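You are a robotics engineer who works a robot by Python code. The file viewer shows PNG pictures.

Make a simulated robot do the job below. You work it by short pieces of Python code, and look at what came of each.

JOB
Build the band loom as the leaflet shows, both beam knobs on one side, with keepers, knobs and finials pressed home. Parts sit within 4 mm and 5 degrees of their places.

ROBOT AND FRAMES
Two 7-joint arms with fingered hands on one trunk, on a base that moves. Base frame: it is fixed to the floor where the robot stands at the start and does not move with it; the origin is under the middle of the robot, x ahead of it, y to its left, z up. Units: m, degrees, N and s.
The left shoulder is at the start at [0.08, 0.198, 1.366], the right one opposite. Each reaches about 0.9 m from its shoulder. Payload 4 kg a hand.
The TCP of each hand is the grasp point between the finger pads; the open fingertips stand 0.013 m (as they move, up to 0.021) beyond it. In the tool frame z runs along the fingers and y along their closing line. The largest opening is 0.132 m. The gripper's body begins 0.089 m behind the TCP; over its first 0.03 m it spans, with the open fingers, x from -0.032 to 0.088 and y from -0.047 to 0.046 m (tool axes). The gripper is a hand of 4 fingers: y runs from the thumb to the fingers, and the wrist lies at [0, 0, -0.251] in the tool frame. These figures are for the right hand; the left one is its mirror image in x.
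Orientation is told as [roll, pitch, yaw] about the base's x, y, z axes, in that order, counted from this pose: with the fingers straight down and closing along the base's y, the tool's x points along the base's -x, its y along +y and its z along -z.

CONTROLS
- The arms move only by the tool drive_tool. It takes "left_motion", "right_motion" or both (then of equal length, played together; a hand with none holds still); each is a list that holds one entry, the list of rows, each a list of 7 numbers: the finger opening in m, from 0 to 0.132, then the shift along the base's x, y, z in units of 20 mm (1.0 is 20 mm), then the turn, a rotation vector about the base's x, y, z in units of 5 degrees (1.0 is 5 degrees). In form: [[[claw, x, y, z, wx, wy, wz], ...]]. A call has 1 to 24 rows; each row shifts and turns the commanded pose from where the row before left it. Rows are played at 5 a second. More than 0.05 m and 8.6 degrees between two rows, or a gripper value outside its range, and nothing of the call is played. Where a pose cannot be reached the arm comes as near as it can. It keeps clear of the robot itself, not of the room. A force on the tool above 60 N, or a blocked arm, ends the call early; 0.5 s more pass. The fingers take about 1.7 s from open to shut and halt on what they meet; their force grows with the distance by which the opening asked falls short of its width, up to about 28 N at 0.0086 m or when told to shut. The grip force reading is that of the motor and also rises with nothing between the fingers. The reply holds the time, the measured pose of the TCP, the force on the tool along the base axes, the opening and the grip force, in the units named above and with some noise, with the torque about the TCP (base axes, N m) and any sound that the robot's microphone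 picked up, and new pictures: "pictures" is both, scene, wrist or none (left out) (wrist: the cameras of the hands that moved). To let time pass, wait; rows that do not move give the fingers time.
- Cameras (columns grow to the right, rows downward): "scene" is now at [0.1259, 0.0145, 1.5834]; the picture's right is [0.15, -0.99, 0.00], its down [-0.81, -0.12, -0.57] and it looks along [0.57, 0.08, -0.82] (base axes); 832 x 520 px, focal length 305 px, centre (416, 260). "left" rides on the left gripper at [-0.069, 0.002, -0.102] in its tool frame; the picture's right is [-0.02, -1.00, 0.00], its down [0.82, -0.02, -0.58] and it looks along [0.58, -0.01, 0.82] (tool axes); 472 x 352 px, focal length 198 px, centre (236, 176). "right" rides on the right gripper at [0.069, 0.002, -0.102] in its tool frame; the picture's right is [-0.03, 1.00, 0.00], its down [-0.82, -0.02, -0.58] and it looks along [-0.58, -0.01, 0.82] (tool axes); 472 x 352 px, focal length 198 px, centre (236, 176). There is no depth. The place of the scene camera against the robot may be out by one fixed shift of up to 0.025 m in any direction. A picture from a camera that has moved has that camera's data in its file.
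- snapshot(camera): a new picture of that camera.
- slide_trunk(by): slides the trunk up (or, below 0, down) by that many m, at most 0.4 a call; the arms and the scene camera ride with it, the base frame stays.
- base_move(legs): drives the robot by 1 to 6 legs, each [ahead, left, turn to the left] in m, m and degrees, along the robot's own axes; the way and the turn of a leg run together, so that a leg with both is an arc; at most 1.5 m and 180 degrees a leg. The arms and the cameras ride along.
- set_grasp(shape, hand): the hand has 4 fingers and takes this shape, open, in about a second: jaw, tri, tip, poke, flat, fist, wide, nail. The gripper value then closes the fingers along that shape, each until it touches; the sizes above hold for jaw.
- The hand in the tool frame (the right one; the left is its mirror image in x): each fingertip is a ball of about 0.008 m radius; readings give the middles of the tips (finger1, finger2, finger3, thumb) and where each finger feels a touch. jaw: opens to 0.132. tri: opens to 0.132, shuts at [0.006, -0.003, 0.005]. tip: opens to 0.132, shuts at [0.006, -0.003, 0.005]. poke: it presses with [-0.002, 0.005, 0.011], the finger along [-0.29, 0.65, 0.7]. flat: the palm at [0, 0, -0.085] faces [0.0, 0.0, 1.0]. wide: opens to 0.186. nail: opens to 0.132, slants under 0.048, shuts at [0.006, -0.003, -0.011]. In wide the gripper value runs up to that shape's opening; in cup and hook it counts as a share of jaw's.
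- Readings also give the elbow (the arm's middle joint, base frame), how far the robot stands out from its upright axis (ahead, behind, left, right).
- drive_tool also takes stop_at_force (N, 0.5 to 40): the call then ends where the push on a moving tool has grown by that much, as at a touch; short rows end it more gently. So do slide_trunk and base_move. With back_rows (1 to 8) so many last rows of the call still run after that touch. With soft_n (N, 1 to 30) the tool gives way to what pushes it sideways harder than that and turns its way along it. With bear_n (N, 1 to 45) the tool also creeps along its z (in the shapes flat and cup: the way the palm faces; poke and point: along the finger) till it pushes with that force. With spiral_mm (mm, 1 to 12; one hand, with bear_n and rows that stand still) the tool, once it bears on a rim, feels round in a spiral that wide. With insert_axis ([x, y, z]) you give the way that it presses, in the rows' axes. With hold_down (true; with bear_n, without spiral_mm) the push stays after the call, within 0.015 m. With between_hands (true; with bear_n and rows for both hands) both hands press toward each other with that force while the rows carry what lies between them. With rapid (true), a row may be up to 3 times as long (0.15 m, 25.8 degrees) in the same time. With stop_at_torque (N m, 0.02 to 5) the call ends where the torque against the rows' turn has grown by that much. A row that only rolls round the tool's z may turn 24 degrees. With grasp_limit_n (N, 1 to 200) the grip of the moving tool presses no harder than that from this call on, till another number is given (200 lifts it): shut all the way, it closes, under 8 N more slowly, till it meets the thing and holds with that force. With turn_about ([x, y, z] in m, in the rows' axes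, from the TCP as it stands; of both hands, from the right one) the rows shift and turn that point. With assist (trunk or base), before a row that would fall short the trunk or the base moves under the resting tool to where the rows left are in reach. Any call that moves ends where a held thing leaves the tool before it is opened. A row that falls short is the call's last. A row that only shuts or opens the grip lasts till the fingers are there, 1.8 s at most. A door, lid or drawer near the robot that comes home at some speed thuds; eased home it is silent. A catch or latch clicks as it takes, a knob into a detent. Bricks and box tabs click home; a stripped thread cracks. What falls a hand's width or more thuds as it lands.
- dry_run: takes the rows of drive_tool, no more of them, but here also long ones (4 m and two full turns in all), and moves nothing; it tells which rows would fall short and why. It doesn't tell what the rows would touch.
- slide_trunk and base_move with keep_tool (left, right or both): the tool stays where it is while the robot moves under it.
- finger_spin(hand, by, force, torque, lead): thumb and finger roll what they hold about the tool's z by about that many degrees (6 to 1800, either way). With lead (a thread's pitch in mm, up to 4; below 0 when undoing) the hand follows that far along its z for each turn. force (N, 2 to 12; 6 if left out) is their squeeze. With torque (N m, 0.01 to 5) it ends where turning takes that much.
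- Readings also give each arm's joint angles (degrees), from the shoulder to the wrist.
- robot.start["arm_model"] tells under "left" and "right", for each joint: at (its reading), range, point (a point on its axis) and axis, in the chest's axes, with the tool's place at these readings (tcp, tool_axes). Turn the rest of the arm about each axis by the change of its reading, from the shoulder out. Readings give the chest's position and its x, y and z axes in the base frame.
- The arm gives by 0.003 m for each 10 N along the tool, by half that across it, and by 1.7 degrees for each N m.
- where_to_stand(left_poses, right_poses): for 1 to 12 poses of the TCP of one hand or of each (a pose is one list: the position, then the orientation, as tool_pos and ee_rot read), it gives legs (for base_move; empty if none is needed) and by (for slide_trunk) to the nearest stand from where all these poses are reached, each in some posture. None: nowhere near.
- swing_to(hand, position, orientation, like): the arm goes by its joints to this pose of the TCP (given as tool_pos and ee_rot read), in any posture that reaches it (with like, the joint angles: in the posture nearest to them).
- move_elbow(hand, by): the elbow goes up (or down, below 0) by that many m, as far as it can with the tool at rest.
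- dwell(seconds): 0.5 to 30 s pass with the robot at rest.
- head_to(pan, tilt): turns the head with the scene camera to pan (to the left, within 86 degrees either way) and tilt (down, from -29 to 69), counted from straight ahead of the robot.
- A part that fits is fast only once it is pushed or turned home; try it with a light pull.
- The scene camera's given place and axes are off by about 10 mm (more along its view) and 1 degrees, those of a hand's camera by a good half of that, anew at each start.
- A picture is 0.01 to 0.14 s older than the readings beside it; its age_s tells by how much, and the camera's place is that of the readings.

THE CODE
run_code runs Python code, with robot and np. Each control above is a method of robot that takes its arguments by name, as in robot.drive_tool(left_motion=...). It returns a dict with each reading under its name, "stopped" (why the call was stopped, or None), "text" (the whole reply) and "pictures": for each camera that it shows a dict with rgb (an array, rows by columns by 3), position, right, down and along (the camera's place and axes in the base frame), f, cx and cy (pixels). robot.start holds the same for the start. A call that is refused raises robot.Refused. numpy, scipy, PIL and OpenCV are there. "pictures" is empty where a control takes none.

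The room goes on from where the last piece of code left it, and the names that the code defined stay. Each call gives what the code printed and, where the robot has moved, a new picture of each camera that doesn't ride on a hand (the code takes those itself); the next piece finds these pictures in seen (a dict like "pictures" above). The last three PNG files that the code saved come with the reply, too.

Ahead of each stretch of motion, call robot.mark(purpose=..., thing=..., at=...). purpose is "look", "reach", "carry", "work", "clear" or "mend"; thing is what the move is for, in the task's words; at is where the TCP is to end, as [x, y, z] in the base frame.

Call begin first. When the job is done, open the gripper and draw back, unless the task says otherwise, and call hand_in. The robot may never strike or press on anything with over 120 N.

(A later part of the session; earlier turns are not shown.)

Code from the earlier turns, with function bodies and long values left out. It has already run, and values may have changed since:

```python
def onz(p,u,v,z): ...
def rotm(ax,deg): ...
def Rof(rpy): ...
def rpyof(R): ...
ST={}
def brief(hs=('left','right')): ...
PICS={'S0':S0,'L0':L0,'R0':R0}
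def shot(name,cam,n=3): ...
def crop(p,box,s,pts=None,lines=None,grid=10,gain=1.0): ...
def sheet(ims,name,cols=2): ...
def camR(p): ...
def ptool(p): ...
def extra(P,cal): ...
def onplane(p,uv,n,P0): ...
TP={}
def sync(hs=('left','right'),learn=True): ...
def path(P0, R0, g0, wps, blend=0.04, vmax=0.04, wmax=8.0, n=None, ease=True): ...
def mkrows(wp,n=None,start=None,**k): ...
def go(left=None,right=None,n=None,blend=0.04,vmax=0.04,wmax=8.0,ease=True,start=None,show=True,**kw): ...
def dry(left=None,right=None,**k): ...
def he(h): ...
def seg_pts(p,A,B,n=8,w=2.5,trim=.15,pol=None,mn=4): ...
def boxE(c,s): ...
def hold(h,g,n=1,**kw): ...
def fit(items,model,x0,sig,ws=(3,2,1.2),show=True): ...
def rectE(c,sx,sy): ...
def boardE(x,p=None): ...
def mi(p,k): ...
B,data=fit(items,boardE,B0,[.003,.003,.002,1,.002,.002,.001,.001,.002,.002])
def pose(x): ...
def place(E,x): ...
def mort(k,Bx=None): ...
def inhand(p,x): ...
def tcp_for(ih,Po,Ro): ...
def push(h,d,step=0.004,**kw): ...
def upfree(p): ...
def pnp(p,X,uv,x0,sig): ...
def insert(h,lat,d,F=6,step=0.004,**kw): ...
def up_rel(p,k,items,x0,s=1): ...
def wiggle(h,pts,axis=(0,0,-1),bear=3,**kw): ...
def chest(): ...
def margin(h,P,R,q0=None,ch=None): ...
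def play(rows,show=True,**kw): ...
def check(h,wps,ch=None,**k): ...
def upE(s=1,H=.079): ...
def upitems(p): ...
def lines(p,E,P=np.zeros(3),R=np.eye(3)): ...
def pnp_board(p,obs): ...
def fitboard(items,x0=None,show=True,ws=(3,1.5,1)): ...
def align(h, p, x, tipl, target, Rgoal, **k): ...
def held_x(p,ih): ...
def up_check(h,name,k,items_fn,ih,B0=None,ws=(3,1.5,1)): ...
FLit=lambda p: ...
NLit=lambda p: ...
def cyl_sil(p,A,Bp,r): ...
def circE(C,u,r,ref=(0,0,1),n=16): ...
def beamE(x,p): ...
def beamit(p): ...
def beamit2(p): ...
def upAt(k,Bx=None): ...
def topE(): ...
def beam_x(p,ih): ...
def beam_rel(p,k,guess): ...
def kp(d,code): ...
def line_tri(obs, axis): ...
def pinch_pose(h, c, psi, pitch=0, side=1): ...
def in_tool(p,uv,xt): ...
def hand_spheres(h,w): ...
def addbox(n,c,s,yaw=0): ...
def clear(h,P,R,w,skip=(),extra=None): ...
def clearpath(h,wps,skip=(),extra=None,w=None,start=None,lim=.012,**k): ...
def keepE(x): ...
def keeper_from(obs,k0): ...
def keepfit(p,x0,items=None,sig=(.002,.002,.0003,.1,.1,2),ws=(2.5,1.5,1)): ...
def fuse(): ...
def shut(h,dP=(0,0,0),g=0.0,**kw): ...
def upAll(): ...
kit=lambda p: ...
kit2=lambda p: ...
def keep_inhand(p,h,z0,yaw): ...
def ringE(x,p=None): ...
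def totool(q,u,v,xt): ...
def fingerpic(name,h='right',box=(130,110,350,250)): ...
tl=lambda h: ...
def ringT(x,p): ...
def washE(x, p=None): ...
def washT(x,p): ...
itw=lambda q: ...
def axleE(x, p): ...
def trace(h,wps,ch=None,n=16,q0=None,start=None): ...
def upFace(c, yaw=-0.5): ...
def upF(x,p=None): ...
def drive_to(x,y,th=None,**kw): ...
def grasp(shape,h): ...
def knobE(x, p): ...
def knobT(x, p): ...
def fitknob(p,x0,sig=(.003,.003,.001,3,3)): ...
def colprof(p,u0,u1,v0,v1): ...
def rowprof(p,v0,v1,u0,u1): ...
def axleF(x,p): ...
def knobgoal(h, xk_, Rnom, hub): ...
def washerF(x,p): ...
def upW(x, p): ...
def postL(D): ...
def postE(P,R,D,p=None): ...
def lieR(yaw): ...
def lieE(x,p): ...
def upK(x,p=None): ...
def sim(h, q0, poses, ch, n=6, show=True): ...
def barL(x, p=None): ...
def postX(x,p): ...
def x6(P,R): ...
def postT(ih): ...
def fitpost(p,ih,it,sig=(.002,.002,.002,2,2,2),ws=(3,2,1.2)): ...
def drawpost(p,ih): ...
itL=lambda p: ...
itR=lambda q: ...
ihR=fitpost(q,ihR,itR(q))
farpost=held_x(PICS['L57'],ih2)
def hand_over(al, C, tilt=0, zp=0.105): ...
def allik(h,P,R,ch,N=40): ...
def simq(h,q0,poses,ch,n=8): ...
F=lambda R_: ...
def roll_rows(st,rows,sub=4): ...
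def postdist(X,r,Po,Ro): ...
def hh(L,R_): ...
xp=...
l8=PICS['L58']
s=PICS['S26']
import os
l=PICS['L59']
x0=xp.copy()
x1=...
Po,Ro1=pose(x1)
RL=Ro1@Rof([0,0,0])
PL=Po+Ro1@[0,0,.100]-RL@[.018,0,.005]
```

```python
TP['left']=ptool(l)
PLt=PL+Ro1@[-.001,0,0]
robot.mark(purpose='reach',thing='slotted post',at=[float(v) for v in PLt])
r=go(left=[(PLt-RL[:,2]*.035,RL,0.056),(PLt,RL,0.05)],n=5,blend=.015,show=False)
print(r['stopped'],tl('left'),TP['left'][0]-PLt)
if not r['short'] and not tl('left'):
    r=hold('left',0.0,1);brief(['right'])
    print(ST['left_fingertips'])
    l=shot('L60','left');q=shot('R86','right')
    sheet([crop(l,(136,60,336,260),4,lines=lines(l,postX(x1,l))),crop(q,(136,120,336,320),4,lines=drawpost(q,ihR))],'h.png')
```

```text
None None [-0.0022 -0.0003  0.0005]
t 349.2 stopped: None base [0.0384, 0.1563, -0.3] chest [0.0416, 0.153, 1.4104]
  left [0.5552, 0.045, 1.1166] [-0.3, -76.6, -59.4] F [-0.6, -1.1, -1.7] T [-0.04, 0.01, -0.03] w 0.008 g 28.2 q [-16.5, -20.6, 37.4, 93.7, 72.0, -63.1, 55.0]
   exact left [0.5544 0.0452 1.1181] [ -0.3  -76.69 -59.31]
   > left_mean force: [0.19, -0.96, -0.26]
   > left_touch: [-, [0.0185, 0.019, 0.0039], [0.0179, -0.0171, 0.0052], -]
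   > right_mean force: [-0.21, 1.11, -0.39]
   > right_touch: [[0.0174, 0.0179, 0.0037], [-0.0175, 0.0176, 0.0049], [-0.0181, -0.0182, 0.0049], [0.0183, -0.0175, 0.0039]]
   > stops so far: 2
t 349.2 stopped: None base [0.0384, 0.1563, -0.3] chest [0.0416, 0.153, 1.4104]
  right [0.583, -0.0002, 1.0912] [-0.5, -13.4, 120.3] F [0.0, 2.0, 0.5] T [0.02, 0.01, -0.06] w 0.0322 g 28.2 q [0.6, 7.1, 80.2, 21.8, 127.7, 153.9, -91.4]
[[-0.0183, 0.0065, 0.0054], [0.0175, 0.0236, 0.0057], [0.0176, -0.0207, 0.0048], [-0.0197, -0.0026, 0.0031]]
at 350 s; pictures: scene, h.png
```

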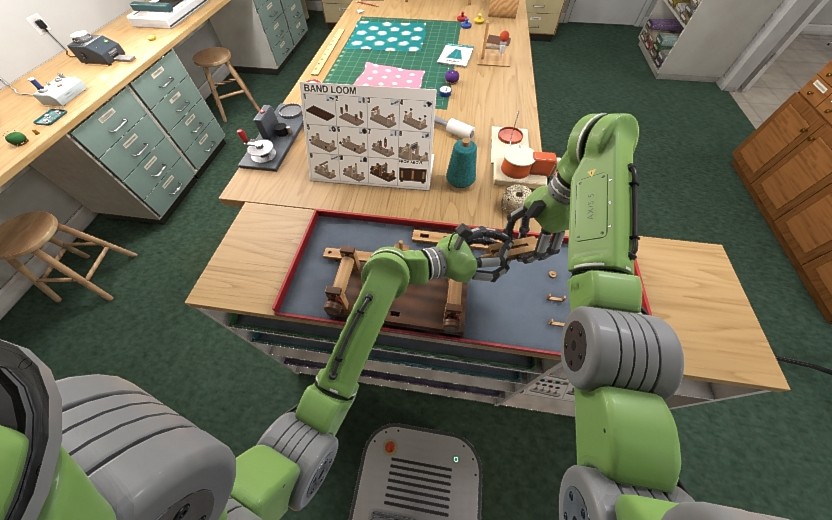

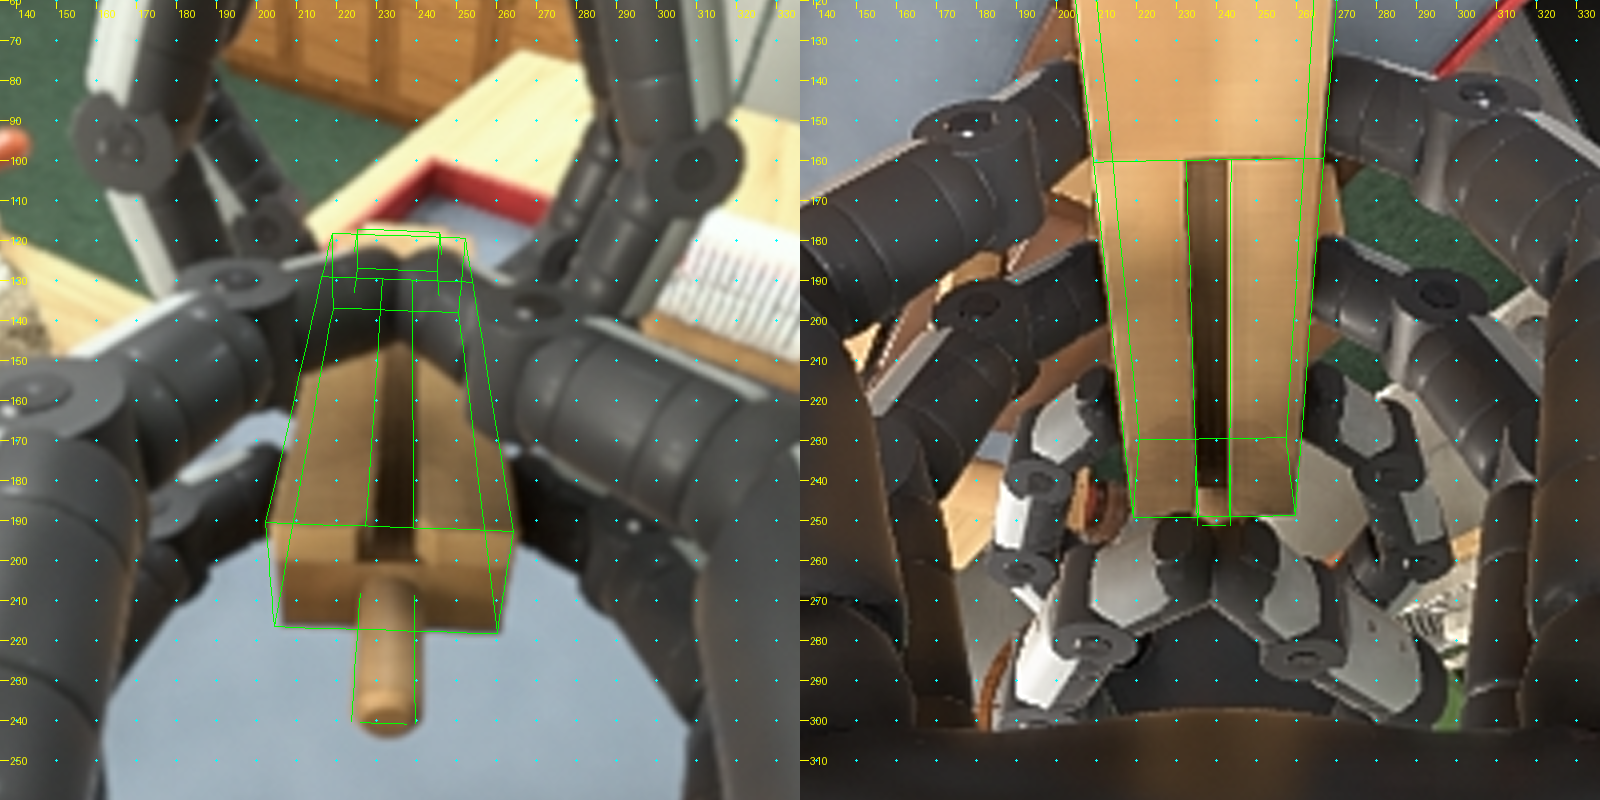

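```python
l=PICS['L60']
it2=lambda l:[(l,0,.6,.97),(l,1,.72,.97),(l,10,.05,.28),(l,10,.72,.95),(l,13,.1,.9),(l,14,.1,.9),(l,3,.05,.3),(l,3,.7,.95),(l,4,.55,.88),(l,5,.55,.88),(l,17,.2,.8)]
ihN=fitpost(l,inhand(l,x1),it2(l),sig=(.001,.001,.001,.7,.7,.7),ws=(2,1.5,1));print(ihN)
robot.mark(purpose='clear',thing='slotted post',at=[float(v) for v in TP['right'][0]])
r=play({'right':[[0.045,0,0,0,0,0,0],[0.06,0,0,0,0,0,0]]});brief(['left']);print(ST['left_touch'])
l=shot('L61','left')
sheet([crop(PICS['L60'],(176,100,296,260),6,lines=drawpost(PICS['L60'],ihN)),crop(l,(176,100,296,260),6,lines=drawpost(l,ihN))],'h.png')
```

```text
fit [ 0.0005 -0.001   0.0004 -0.1375 -0.9638  0.3196] 
 sd [0.0003 0.0001 0.0003 0.3194 0.1172 0.4344] 
 res [(0, -0.33), (1, 0.38), (10, -0.1), (10, -0.01), (13, 0.28), (14, -0.21), (3, 0.15), (3, -0.1), (4, 0.27), (5, -0.28), (17, 0.04)]
(array([0.017 , 0.0017, 0.1052]), array([[-0.9998, -0.0081,  0.0169],
       [-0.0082,  1.    , -0.0034],
       [-0.0169, -0.0035, -0.9999]]))
t 352.1 stopped: None base [0.0384, 0.1563, -0.3] chest [0.0416, 0.153, 1.4104]
  right [0.583, -0.0006, 1.0913] [-0.5, -13.2, 120.4] F [-0.3, -0.1, -0.3] T [0.04, -0.01, 0.0] w 0.06 g 0.1 q [0.6, 7.1, 80.3, 21.7, 127.7, 153.9, -91.5]
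   exact right [ 0.5848 -0.0005  1.0918] [ -0.48 -13.37 120.45]
   > left_mean force: [0.19, -0.65, -0.55]
   > left_touch: [-, [0.0181, 0.0186, 0.0043], [0.0178, -0.0174, 0.0052], -]
   > right_mean force: [-0.23, 0.66, -0.05]
   > stops so far: 2
t 352.1 stopped: None base [0.0384, 0.1563, -0.3] chest [0.0416, 0.153, 1.4104]
  left [0.555, 0.0455, 1.1165] [-0.1, -76.4, -59.4] F [-0.9, 0.3, -0.8] T [0.04, 0.0, 0.0] w 0.008 g 28.1 q [-16.5, -20.7, 37.5, 93.7, 71.9, -63.2, 55.2]
[None, [0.0181, 0.0186, 0.0043], [0.0178, -0.0174, 0.0052], None]
at 353 s; pictures: scene, h.png
```

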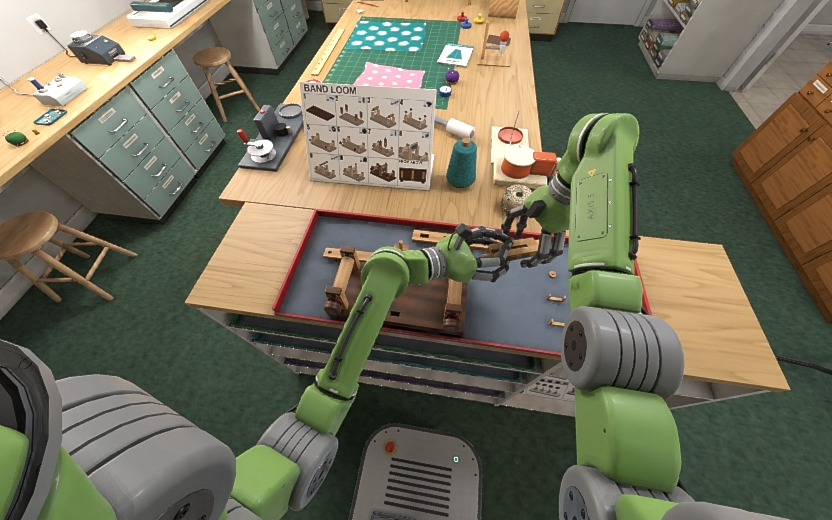

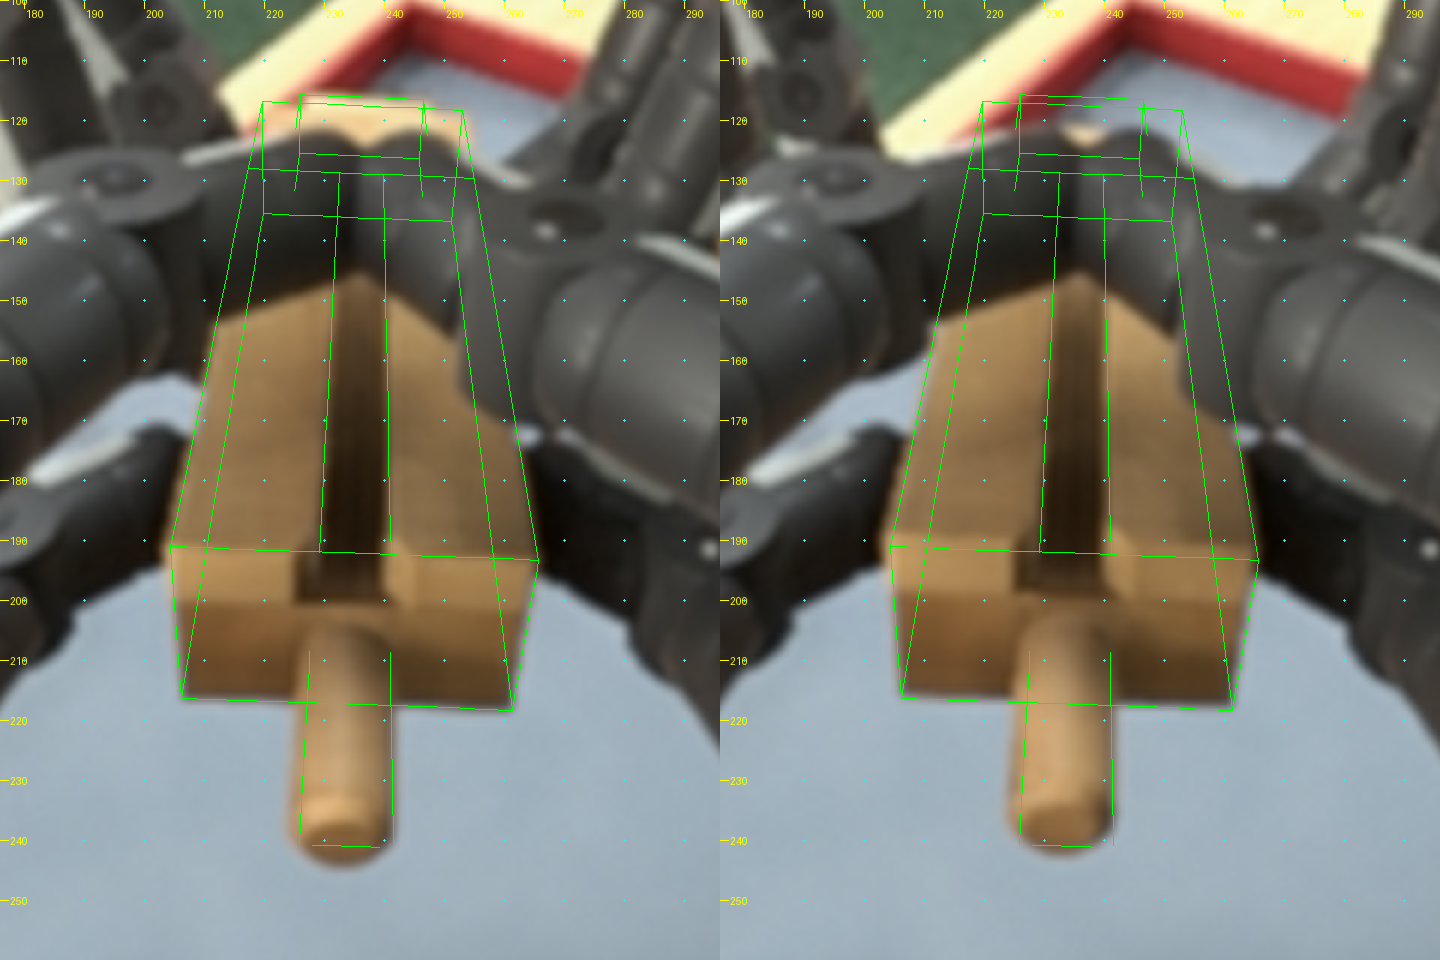

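```python
P0,R0=TP['left'];Pr,Rr=TP['right']
nm=mort('NM')+[0.001,-0.001,0]
Rf=Rof([0,-3,-0.5]);Pf=nm+[0,0,0.022]-Rf@[0.022,0.0015,0.123]
wl=[(P0+[-0.014,0.026,0.012],Rof([0,-61,-59]),None),(np.array([0.508,0.15,1.148]),Rof([0,-35,-42]),None),(np.array([0.487,0.25,1.10]),Rof([0,-10,-10]),None),(Pf,Rf,None)]
wr=[(Pr-Rr[:,2]*.015+[0.008,-0.015,0],None,None),(np.array([0.59,-0.10,1.09]),Rof([0,-8,80]),0.05),(np.array([0.555,-0.21,1.06]),Rof([0,0,25]),0.04)]
rows=mkrows({'left':wl,'right':wr});print(len(rows['left']),Pf)
d=robot.dry_run(left_motion=F(rows['left']),right_motion=F(rows['right']));print(d['text'])
exN=np.array([[.018+.004*(z+.018)/.14*(-1)+.004,y,.105-z,.012] for z in np.linspace(-.008,.11,8) for y in(-.006,.006)])
gap=[]
for L,R_ in zip(roll_rows(TP['left'],rows['left'][:6],2),roll_rows(TP['right'],rows['right'][:6],2)):
    S=hand_spheres('right',R_[2]);gap.append(postdist(S[:,:3]@R_[1].T+R_[0],S[:,3],L[0]+L[1]@ihN[0],L[1]@ihN[1]))
print(np.round(gap,4))
low=min(min(clear('left',L[0],L[1],.033,('floor','board'),exN).values()) for L in roll_rows(TP['left'],rows['left'],2));print('low',low)
if 'every row is in reach' in d['text'] and min(gap)>.006 and low>.012:
    robot.mark(purpose='carry',thing='slotted post',at=[float(v) for v in Pf])
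    r=play(rows)
    l=shot('L62','left');q=shot('R87','right');s=shot('S27','scene')
    sheet([crop(l,(0,0,472,352),2,lines=drawpost(l,ihN)+lines(l,boardE(B)),grid=0),crop(q,(0,0,472,352),2,grid=0)],'h.png')
```

```text
14 [0.4796 0.2659 1.0595]
every row is in reach
left fingertips at the last pose, as now bent (base frame): [[0.499, 0.273, 1.053], [0.463, 0.291, 1.051], [0.462, 0.246, 1.052], [0.499, 0.264, 1.054]]
right fingertips at the last pose, as now bent (base frame): [[0.522, -0.183, 1.055], [0.555, -0.169, 1.055], [0.587, -0.236, 1.055], [0.554, -0.252, 1.055]]
[0.0113 0.0111 0.0122 0.019  0.0317 0.047  0.0616 0.0778 0.0962 0.1154 0.1355 0.1559]
low 0.027311328231139315
t 358.6 stopped: None base [0.0384, 0.1563, -0.3] chest [0.042, 0.153, 1.4267]
  left [0.4809, 0.2655, 1.0574] [0.3, -3.2, -0.7] F [0.0, 0.5, -0.2] T [0.04, 0.01, -0.03] w 0.008 g 28.4 q [-13.5, -32.2, 83.6, 64.4, 59.2, -148.1, 162.9]
  right [0.5549, -0.2094, 1.0595] [0.3, 0.1, 25.2] F [-0.4, 0.7, 0.1] T [0.03, 0.01, 0.02] w 0.0408 g 0.0 q [20.4, 0.7, 66.3, 46.0, 118.8, 149.3, -17.1]
   exact left [0.4807 0.2651 1.058 ] [ 0.14 -3.17 -0.72]
   exact right [ 0.5551 -0.2082  1.0595] [ 0.25  0.17 25.16]
   > left_touch: [-, [0.0172, 0.0198, 0.0037], [0.0176, -0.0174, 0.0049], -]
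   > stops so far: 2
at 360 s; pictures: scene, h.png
```

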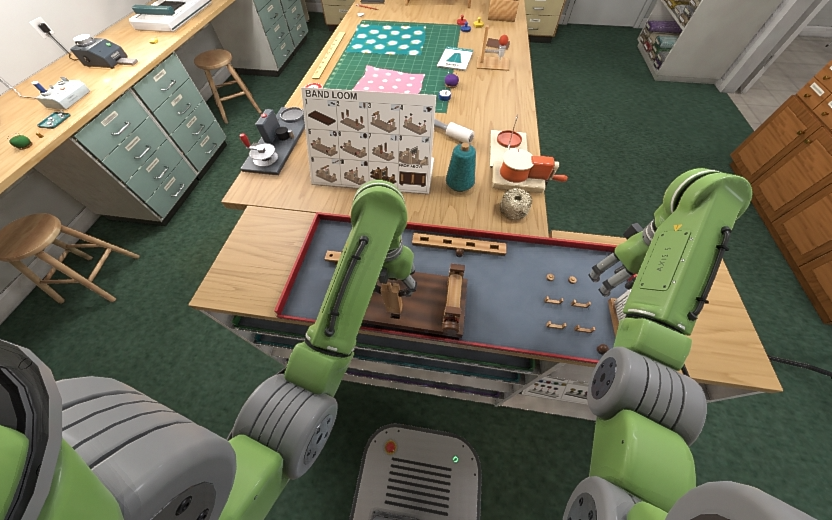

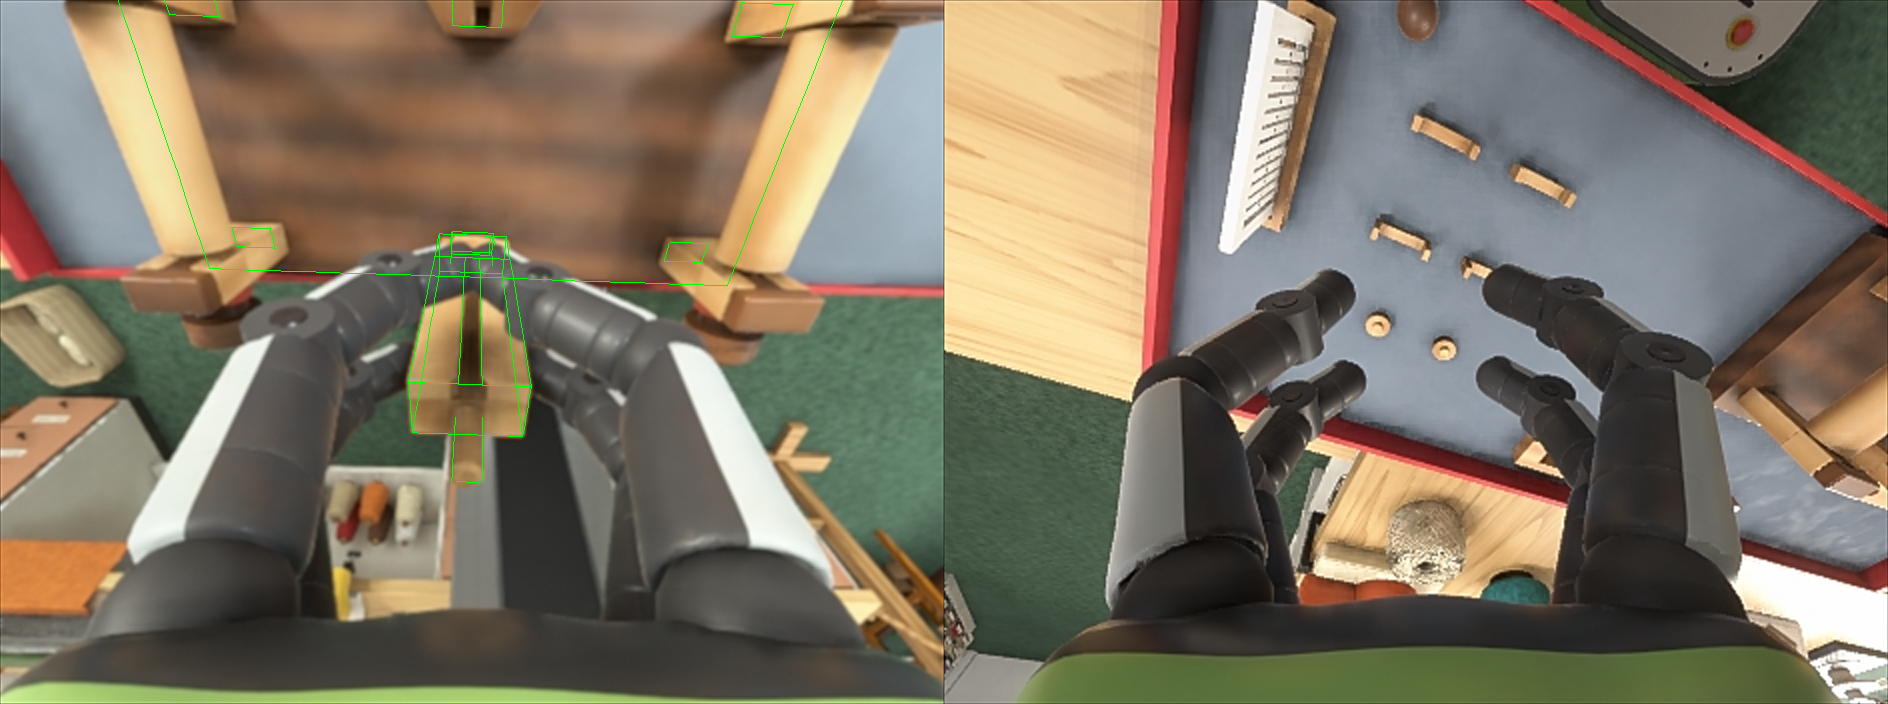

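```python
l=PICS['L62'];s=PICS['S27']
ih3=fitpost(l,ihN,it2(l)[:-1]+[(l,2,.15,.85)],sig=(.001,.001,.001,1.5,1.5,1),ws=(2.5,1.5,1));print(ih3)
x=held_x(l,ih3);Po,Ro=pose(x);print('shoulder',Po,'tip',Po+Ro@[0,0,-.018],Ro)
sheet([crop(l,(206,100,266,150),14,gain=1.4),crop(l,(206,100,266,150),14,gain=1.4,lines=drawpost(l,ih3)+lines(l,boardE(B))),crop(s,(370,275,430,325),14,gain=1.5),crop(s,(370,275,430,325),14,gain=1.5,lines=lines(s,postX(x,s))+lines(s,boardE(B)))],'z5.png',2)
crop(l,(40,0,440,190),4.5,gain=1.3,lines=lines(l,boardE(B))+lines(l,postX(farpost,l)),grid=20).save('z6.png')
```

```text
fit [-0.0016  0.0005 -0.0015  0.7185  0.7488 -1.3127] 
 sd [0.0002 0.0001 0.0002 0.3506 0.1407 0.5164] 
 res [(0, -0.05), (1, -0.01), (10, -0.26), (10, 0.1), (13, -0.05), (14, 0.01), (3, 0.64), (3, -0.21), (4, 0.52), (5, -0.6), (2, 0.13)]
(array([0.0168, 0.0005, 0.1034]), array([[-0.9999,  0.0148,  0.0039],
       [ 0.0148,  0.9999,  0.0089],
       [-0.0038,  0.009 , -1.    ]]))
shoulder [0.4699 0.2661 0.9541] tip [0.471  0.266  0.9361] [[ 0.9983 -0.0019 -0.0589]
 [ 0.0024  1.      0.0071]
 [ 0.0588 -0.0072  0.9982]]
at 360 s; pictures: z5.png, z6.png
```

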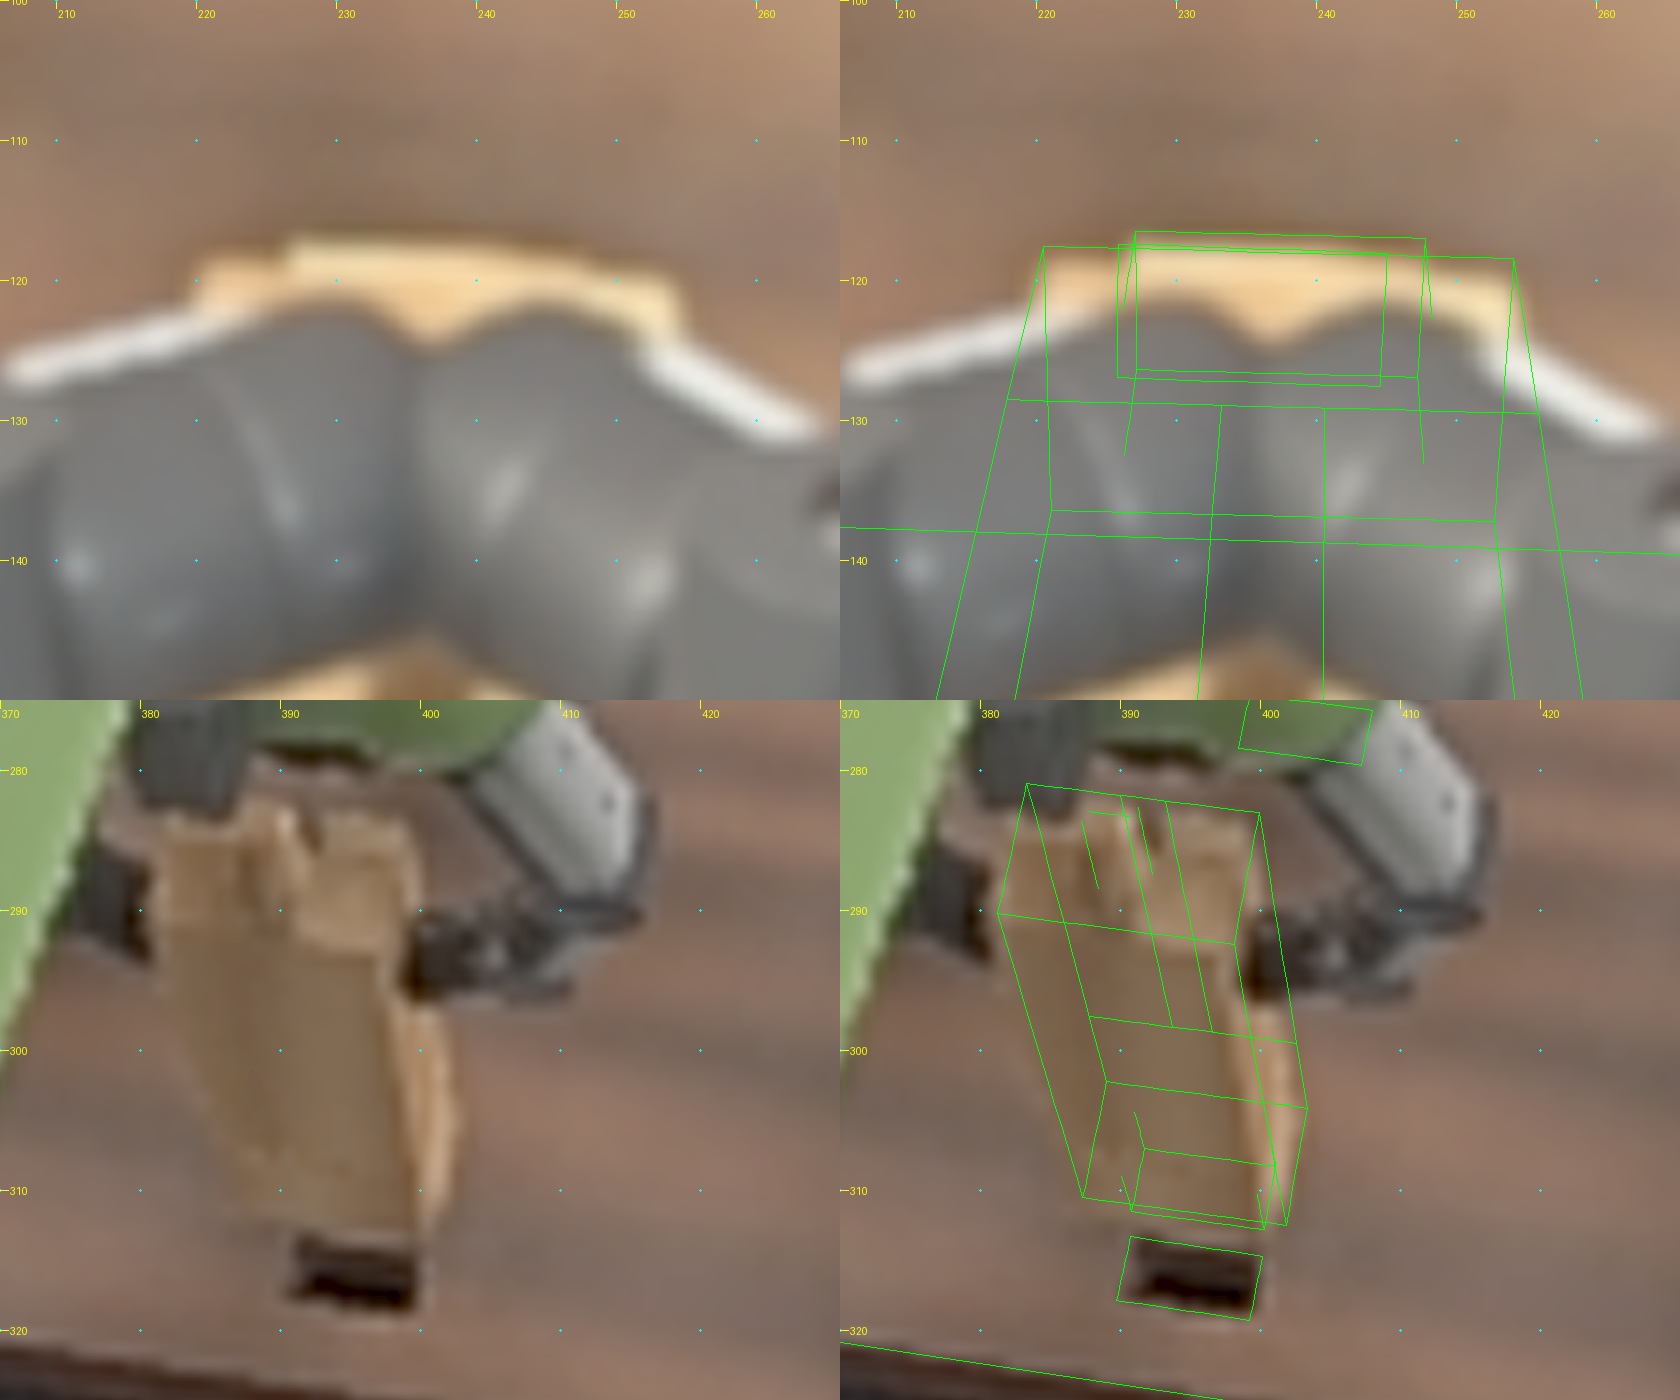

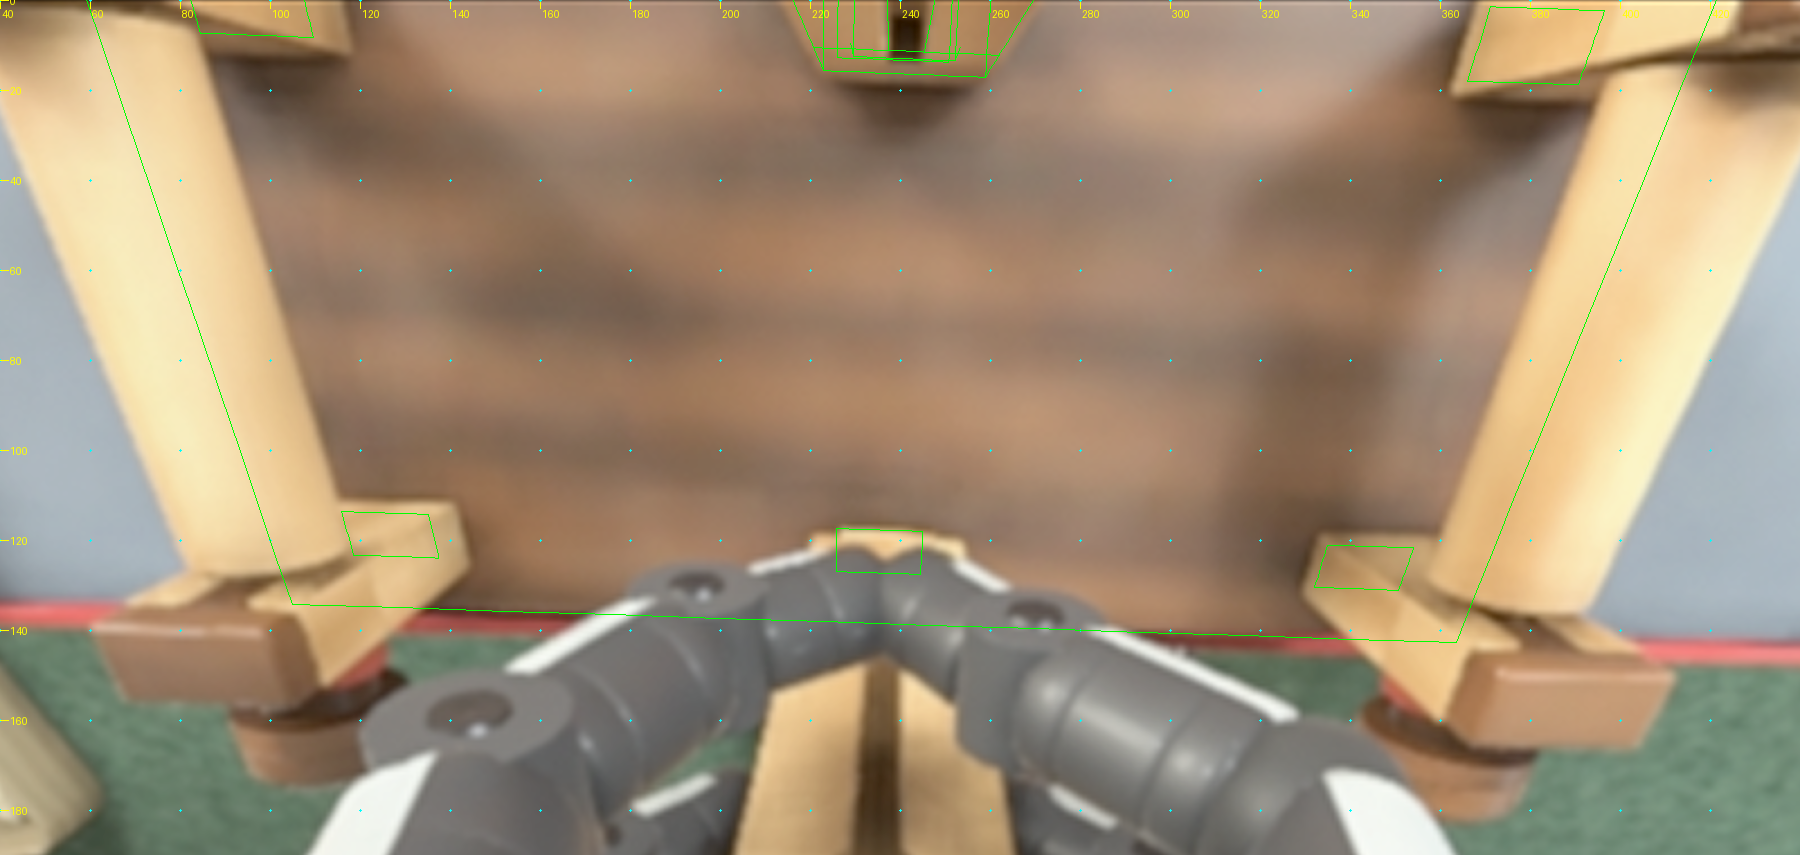

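```python
sheet([crop(l,(110,100,160,140),14,gain=1.3),crop(l,(315,108,365,148),14,gain=1.3),crop(l,(210,0,270,40),11,gain=1.5)],'z7.png',3)
for uv in ((141,111.8),(144.2,125.6),(333,118.6),(329.7,131.5),(221,18),(258.5,19.3),(117.6,12),(362.8,21.3),(320,141)): print(uv,onz(l,*uv,.9135))
print(mort('NM'),mort('FM'))
```

```text
(141, 111.8) [0.4737 0.3881 0.9135]
(144.2, 125.6) [0.4559 0.3881 0.9135]
(333, 118.6) [0.4712 0.1442 0.9135]
(329.7, 131.5) [0.4542 0.1437 0.9135]
(221, 18) [0.569  0.2851 0.9135]
(258.5, 19.3) [0.5688 0.2473 0.9135]
(117.6, 12) [0.5715 0.3883 0.9135]
(362.8, 21.3) [0.5693 0.1422 0.9135]
(320, 141) [0.4405 0.1531 0.9135]
[0.4631 0.2685 0.9135] [0.5791 0.2675 0.9135]
at 360 s; pictures: none, as the robot has not moved
```

```python
TP['left']=ptool(l)
Rgoal=rotm([0,0,1],-0.5)
Pt,Rt=tcp_for(ih3,np.array([0.4647,0.2655,0.9135+0.006+0.018]),Rgoal);print(Pt,rpyof(Rt))
robot.mark(purpose='carry',thing='slotted post',at=[float(v) for v in Pt-[0,0,.024]])
r=go(left=[(Pt,Rt,None)],n=3)
l=shot('L63','left');s=shot('S28','scene')
x=held_x(l,ih3);Po,Ro=pose(x);print('shoulder',Po,'tip',Po+Ro@[0,0,-.018])
sheet([crop(l,(206,100,266,150),14,gain=1.4),crop(l,(206,100,266,150),14,gain=1.4,lines=drawpost(l,ih3)+lines(l,boardE(B))),crop(s,(370,285,430,335),14,gain=1.5),crop(l,(100,60,380,180),3,gain=1.3,lines=lines(l,boardE(B)),grid=20)],'z8.png',2)
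```

```text
[0.4818 0.2637 1.0409] [ 0.5108  0.2236 -1.3486]
t 361.0 stopped: None base [0.0384, 0.1563, -0.3] chest [0.0424, 0.1523, 1.4275]
  left [0.4811, 0.2649, 1.0391] [0.4, 0.3, -1.6] F [0.8, 0.4, -0.2] T [0.01, -0.01, 0.01] w 0.008 g 27.8 q [-13.2, -29.0, 82.1, 59.4, 59.8, -148.1, 162.0]
   exact left [0.4817 0.2641 1.0406] [ 0.42  0.2  -1.52]
   > left_touch: [-, [0.0179, 0.0189, 0.0033], [0.0186, -0.0171, 0.0038], -]
   > stops so far: 2
shoulder [0.465  0.2652 0.9372] tip [0.465  0.2652 0.9192]
at 362 s; pictures: scene, z8.png
```

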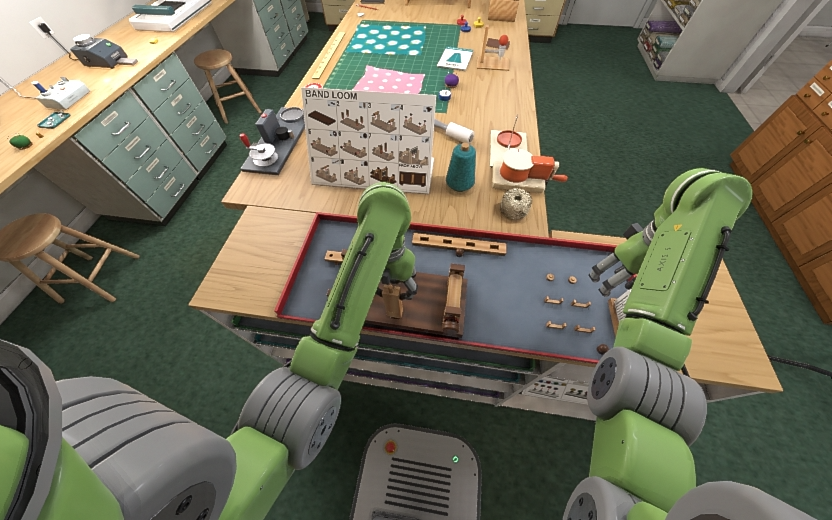

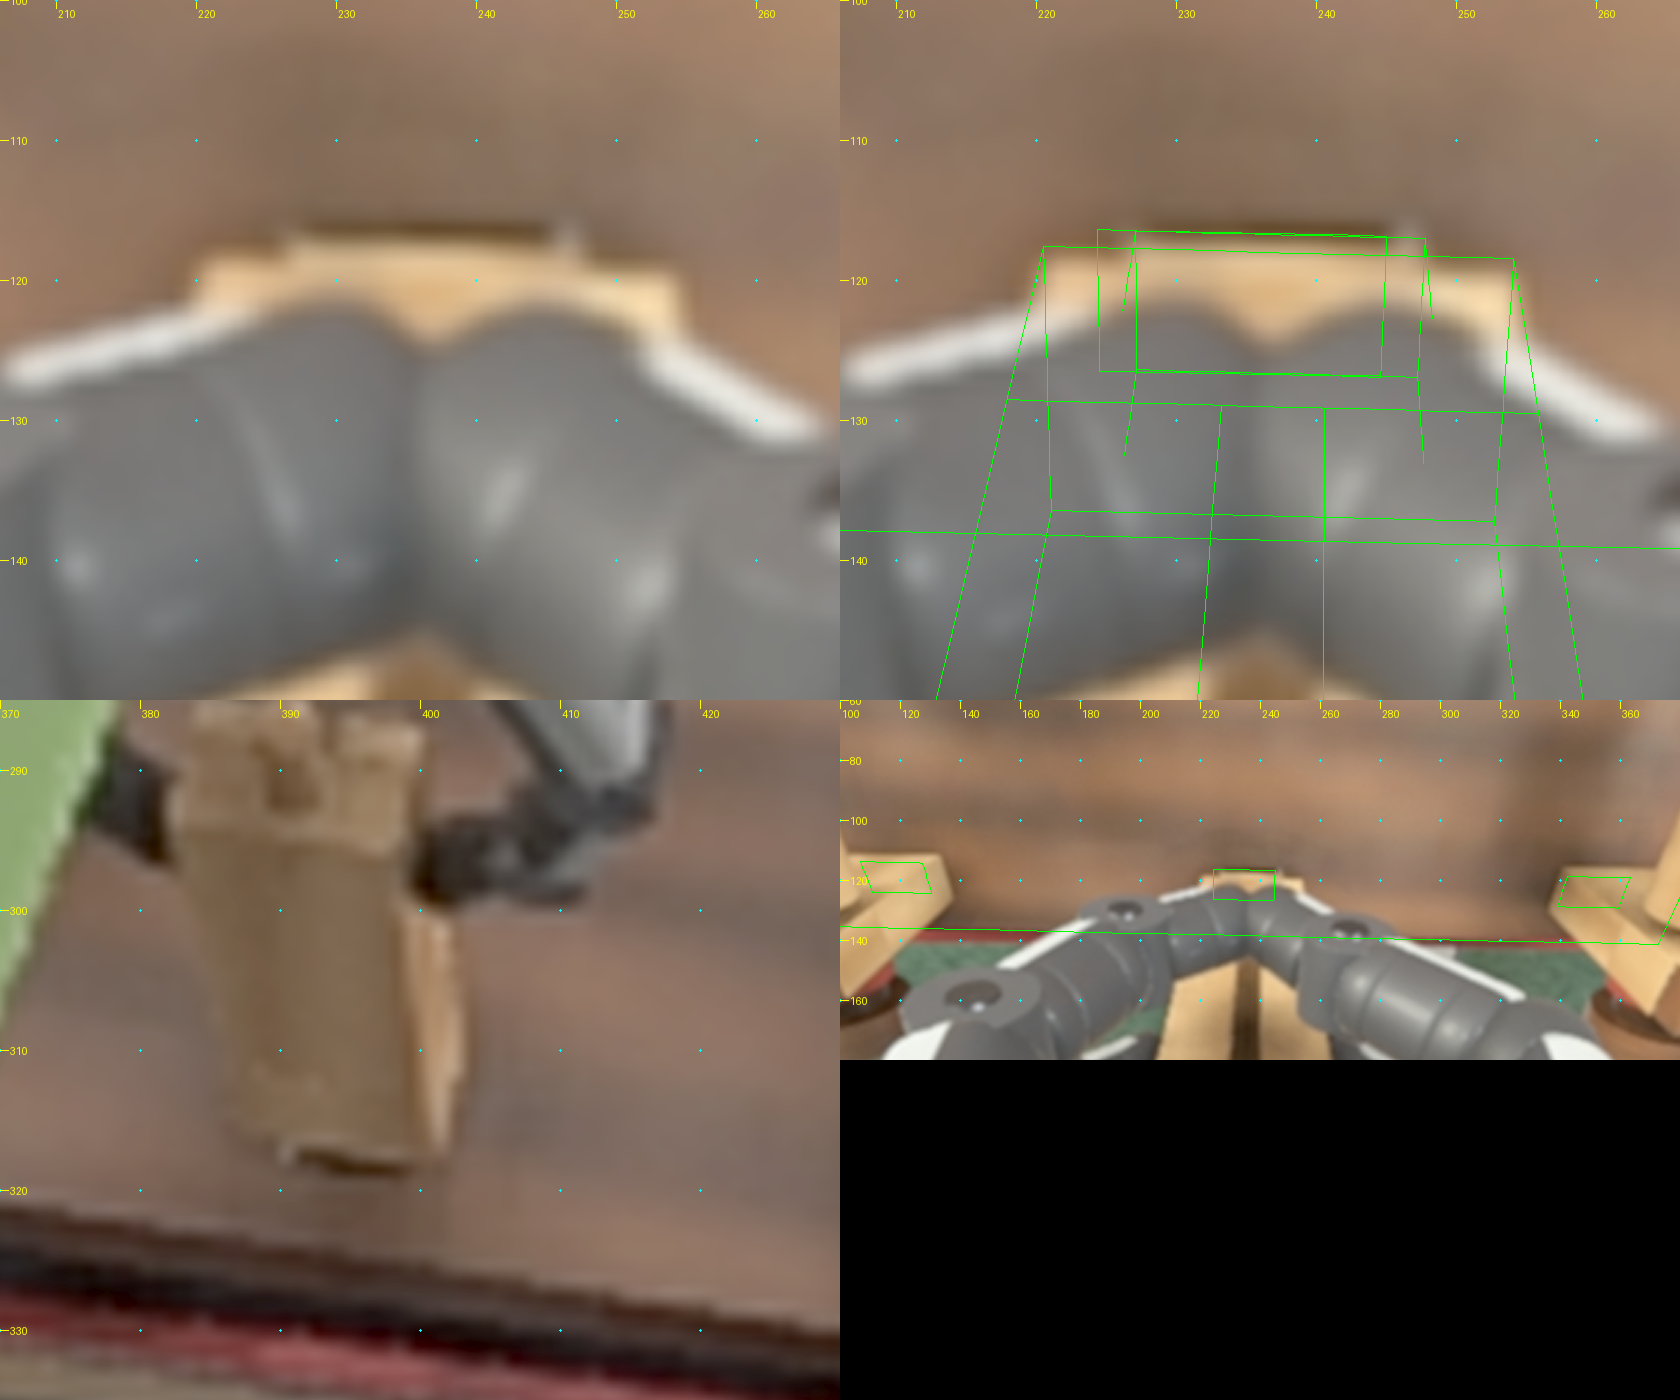

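```python
r=insert('left',[0,0.0007,-0.002],[0,0,-0.025],F=6)
l=shot('L64','left');s=shot('S29','scene')
x=held_x(l,ih3);Po,Ro=pose(x);print('shoulder',Po,'tip',Po+Ro@[0,0,-.018])
sheet([crop(l,(206,100,266,150),14,gain=1.4),crop(s,(370,285,430,335),14,gain=1.5),crop(l,(176,110,296,250),5,gain=1.3,lines=drawpost(l,ih3))],'z9.png',2)
```

```text
t 366.4 stopped: stopped in row 8 (left hand): the force on the tool changed by as much as was asked; the commanded pose now lies on the row's line, as far along as the tool got base [0.0384, 0.1563, -0.3] chest [0.0411, 0.1526, 1.4312]
  left [0.4817, 0.2671, 1.017] [0.4, 0.2, -1.4] F [-0.2, -0.4, 1.2] T [0.01, -0.01, 0.03] w 0.0084 g 27.9 q [-13.1, -28.9, 78.4, 59.9, 54.6, -141.4, 156.7]
   exact left [0.4808 0.2645 1.0179] [ 0.4   0.18 -1.5 ]
   > left_touch: [-, [0.0176, 0.0191, 0.0045], [0.0184, -0.0173, 0.0034], -]
   > stops so far: 2
   went [-0.001   0.0004 -0.0227]
shoulder [0.4637 0.2662 0.9146] tip [0.4637 0.2662 0.8966]
at 367 s; pictures: scene, z9.png
```

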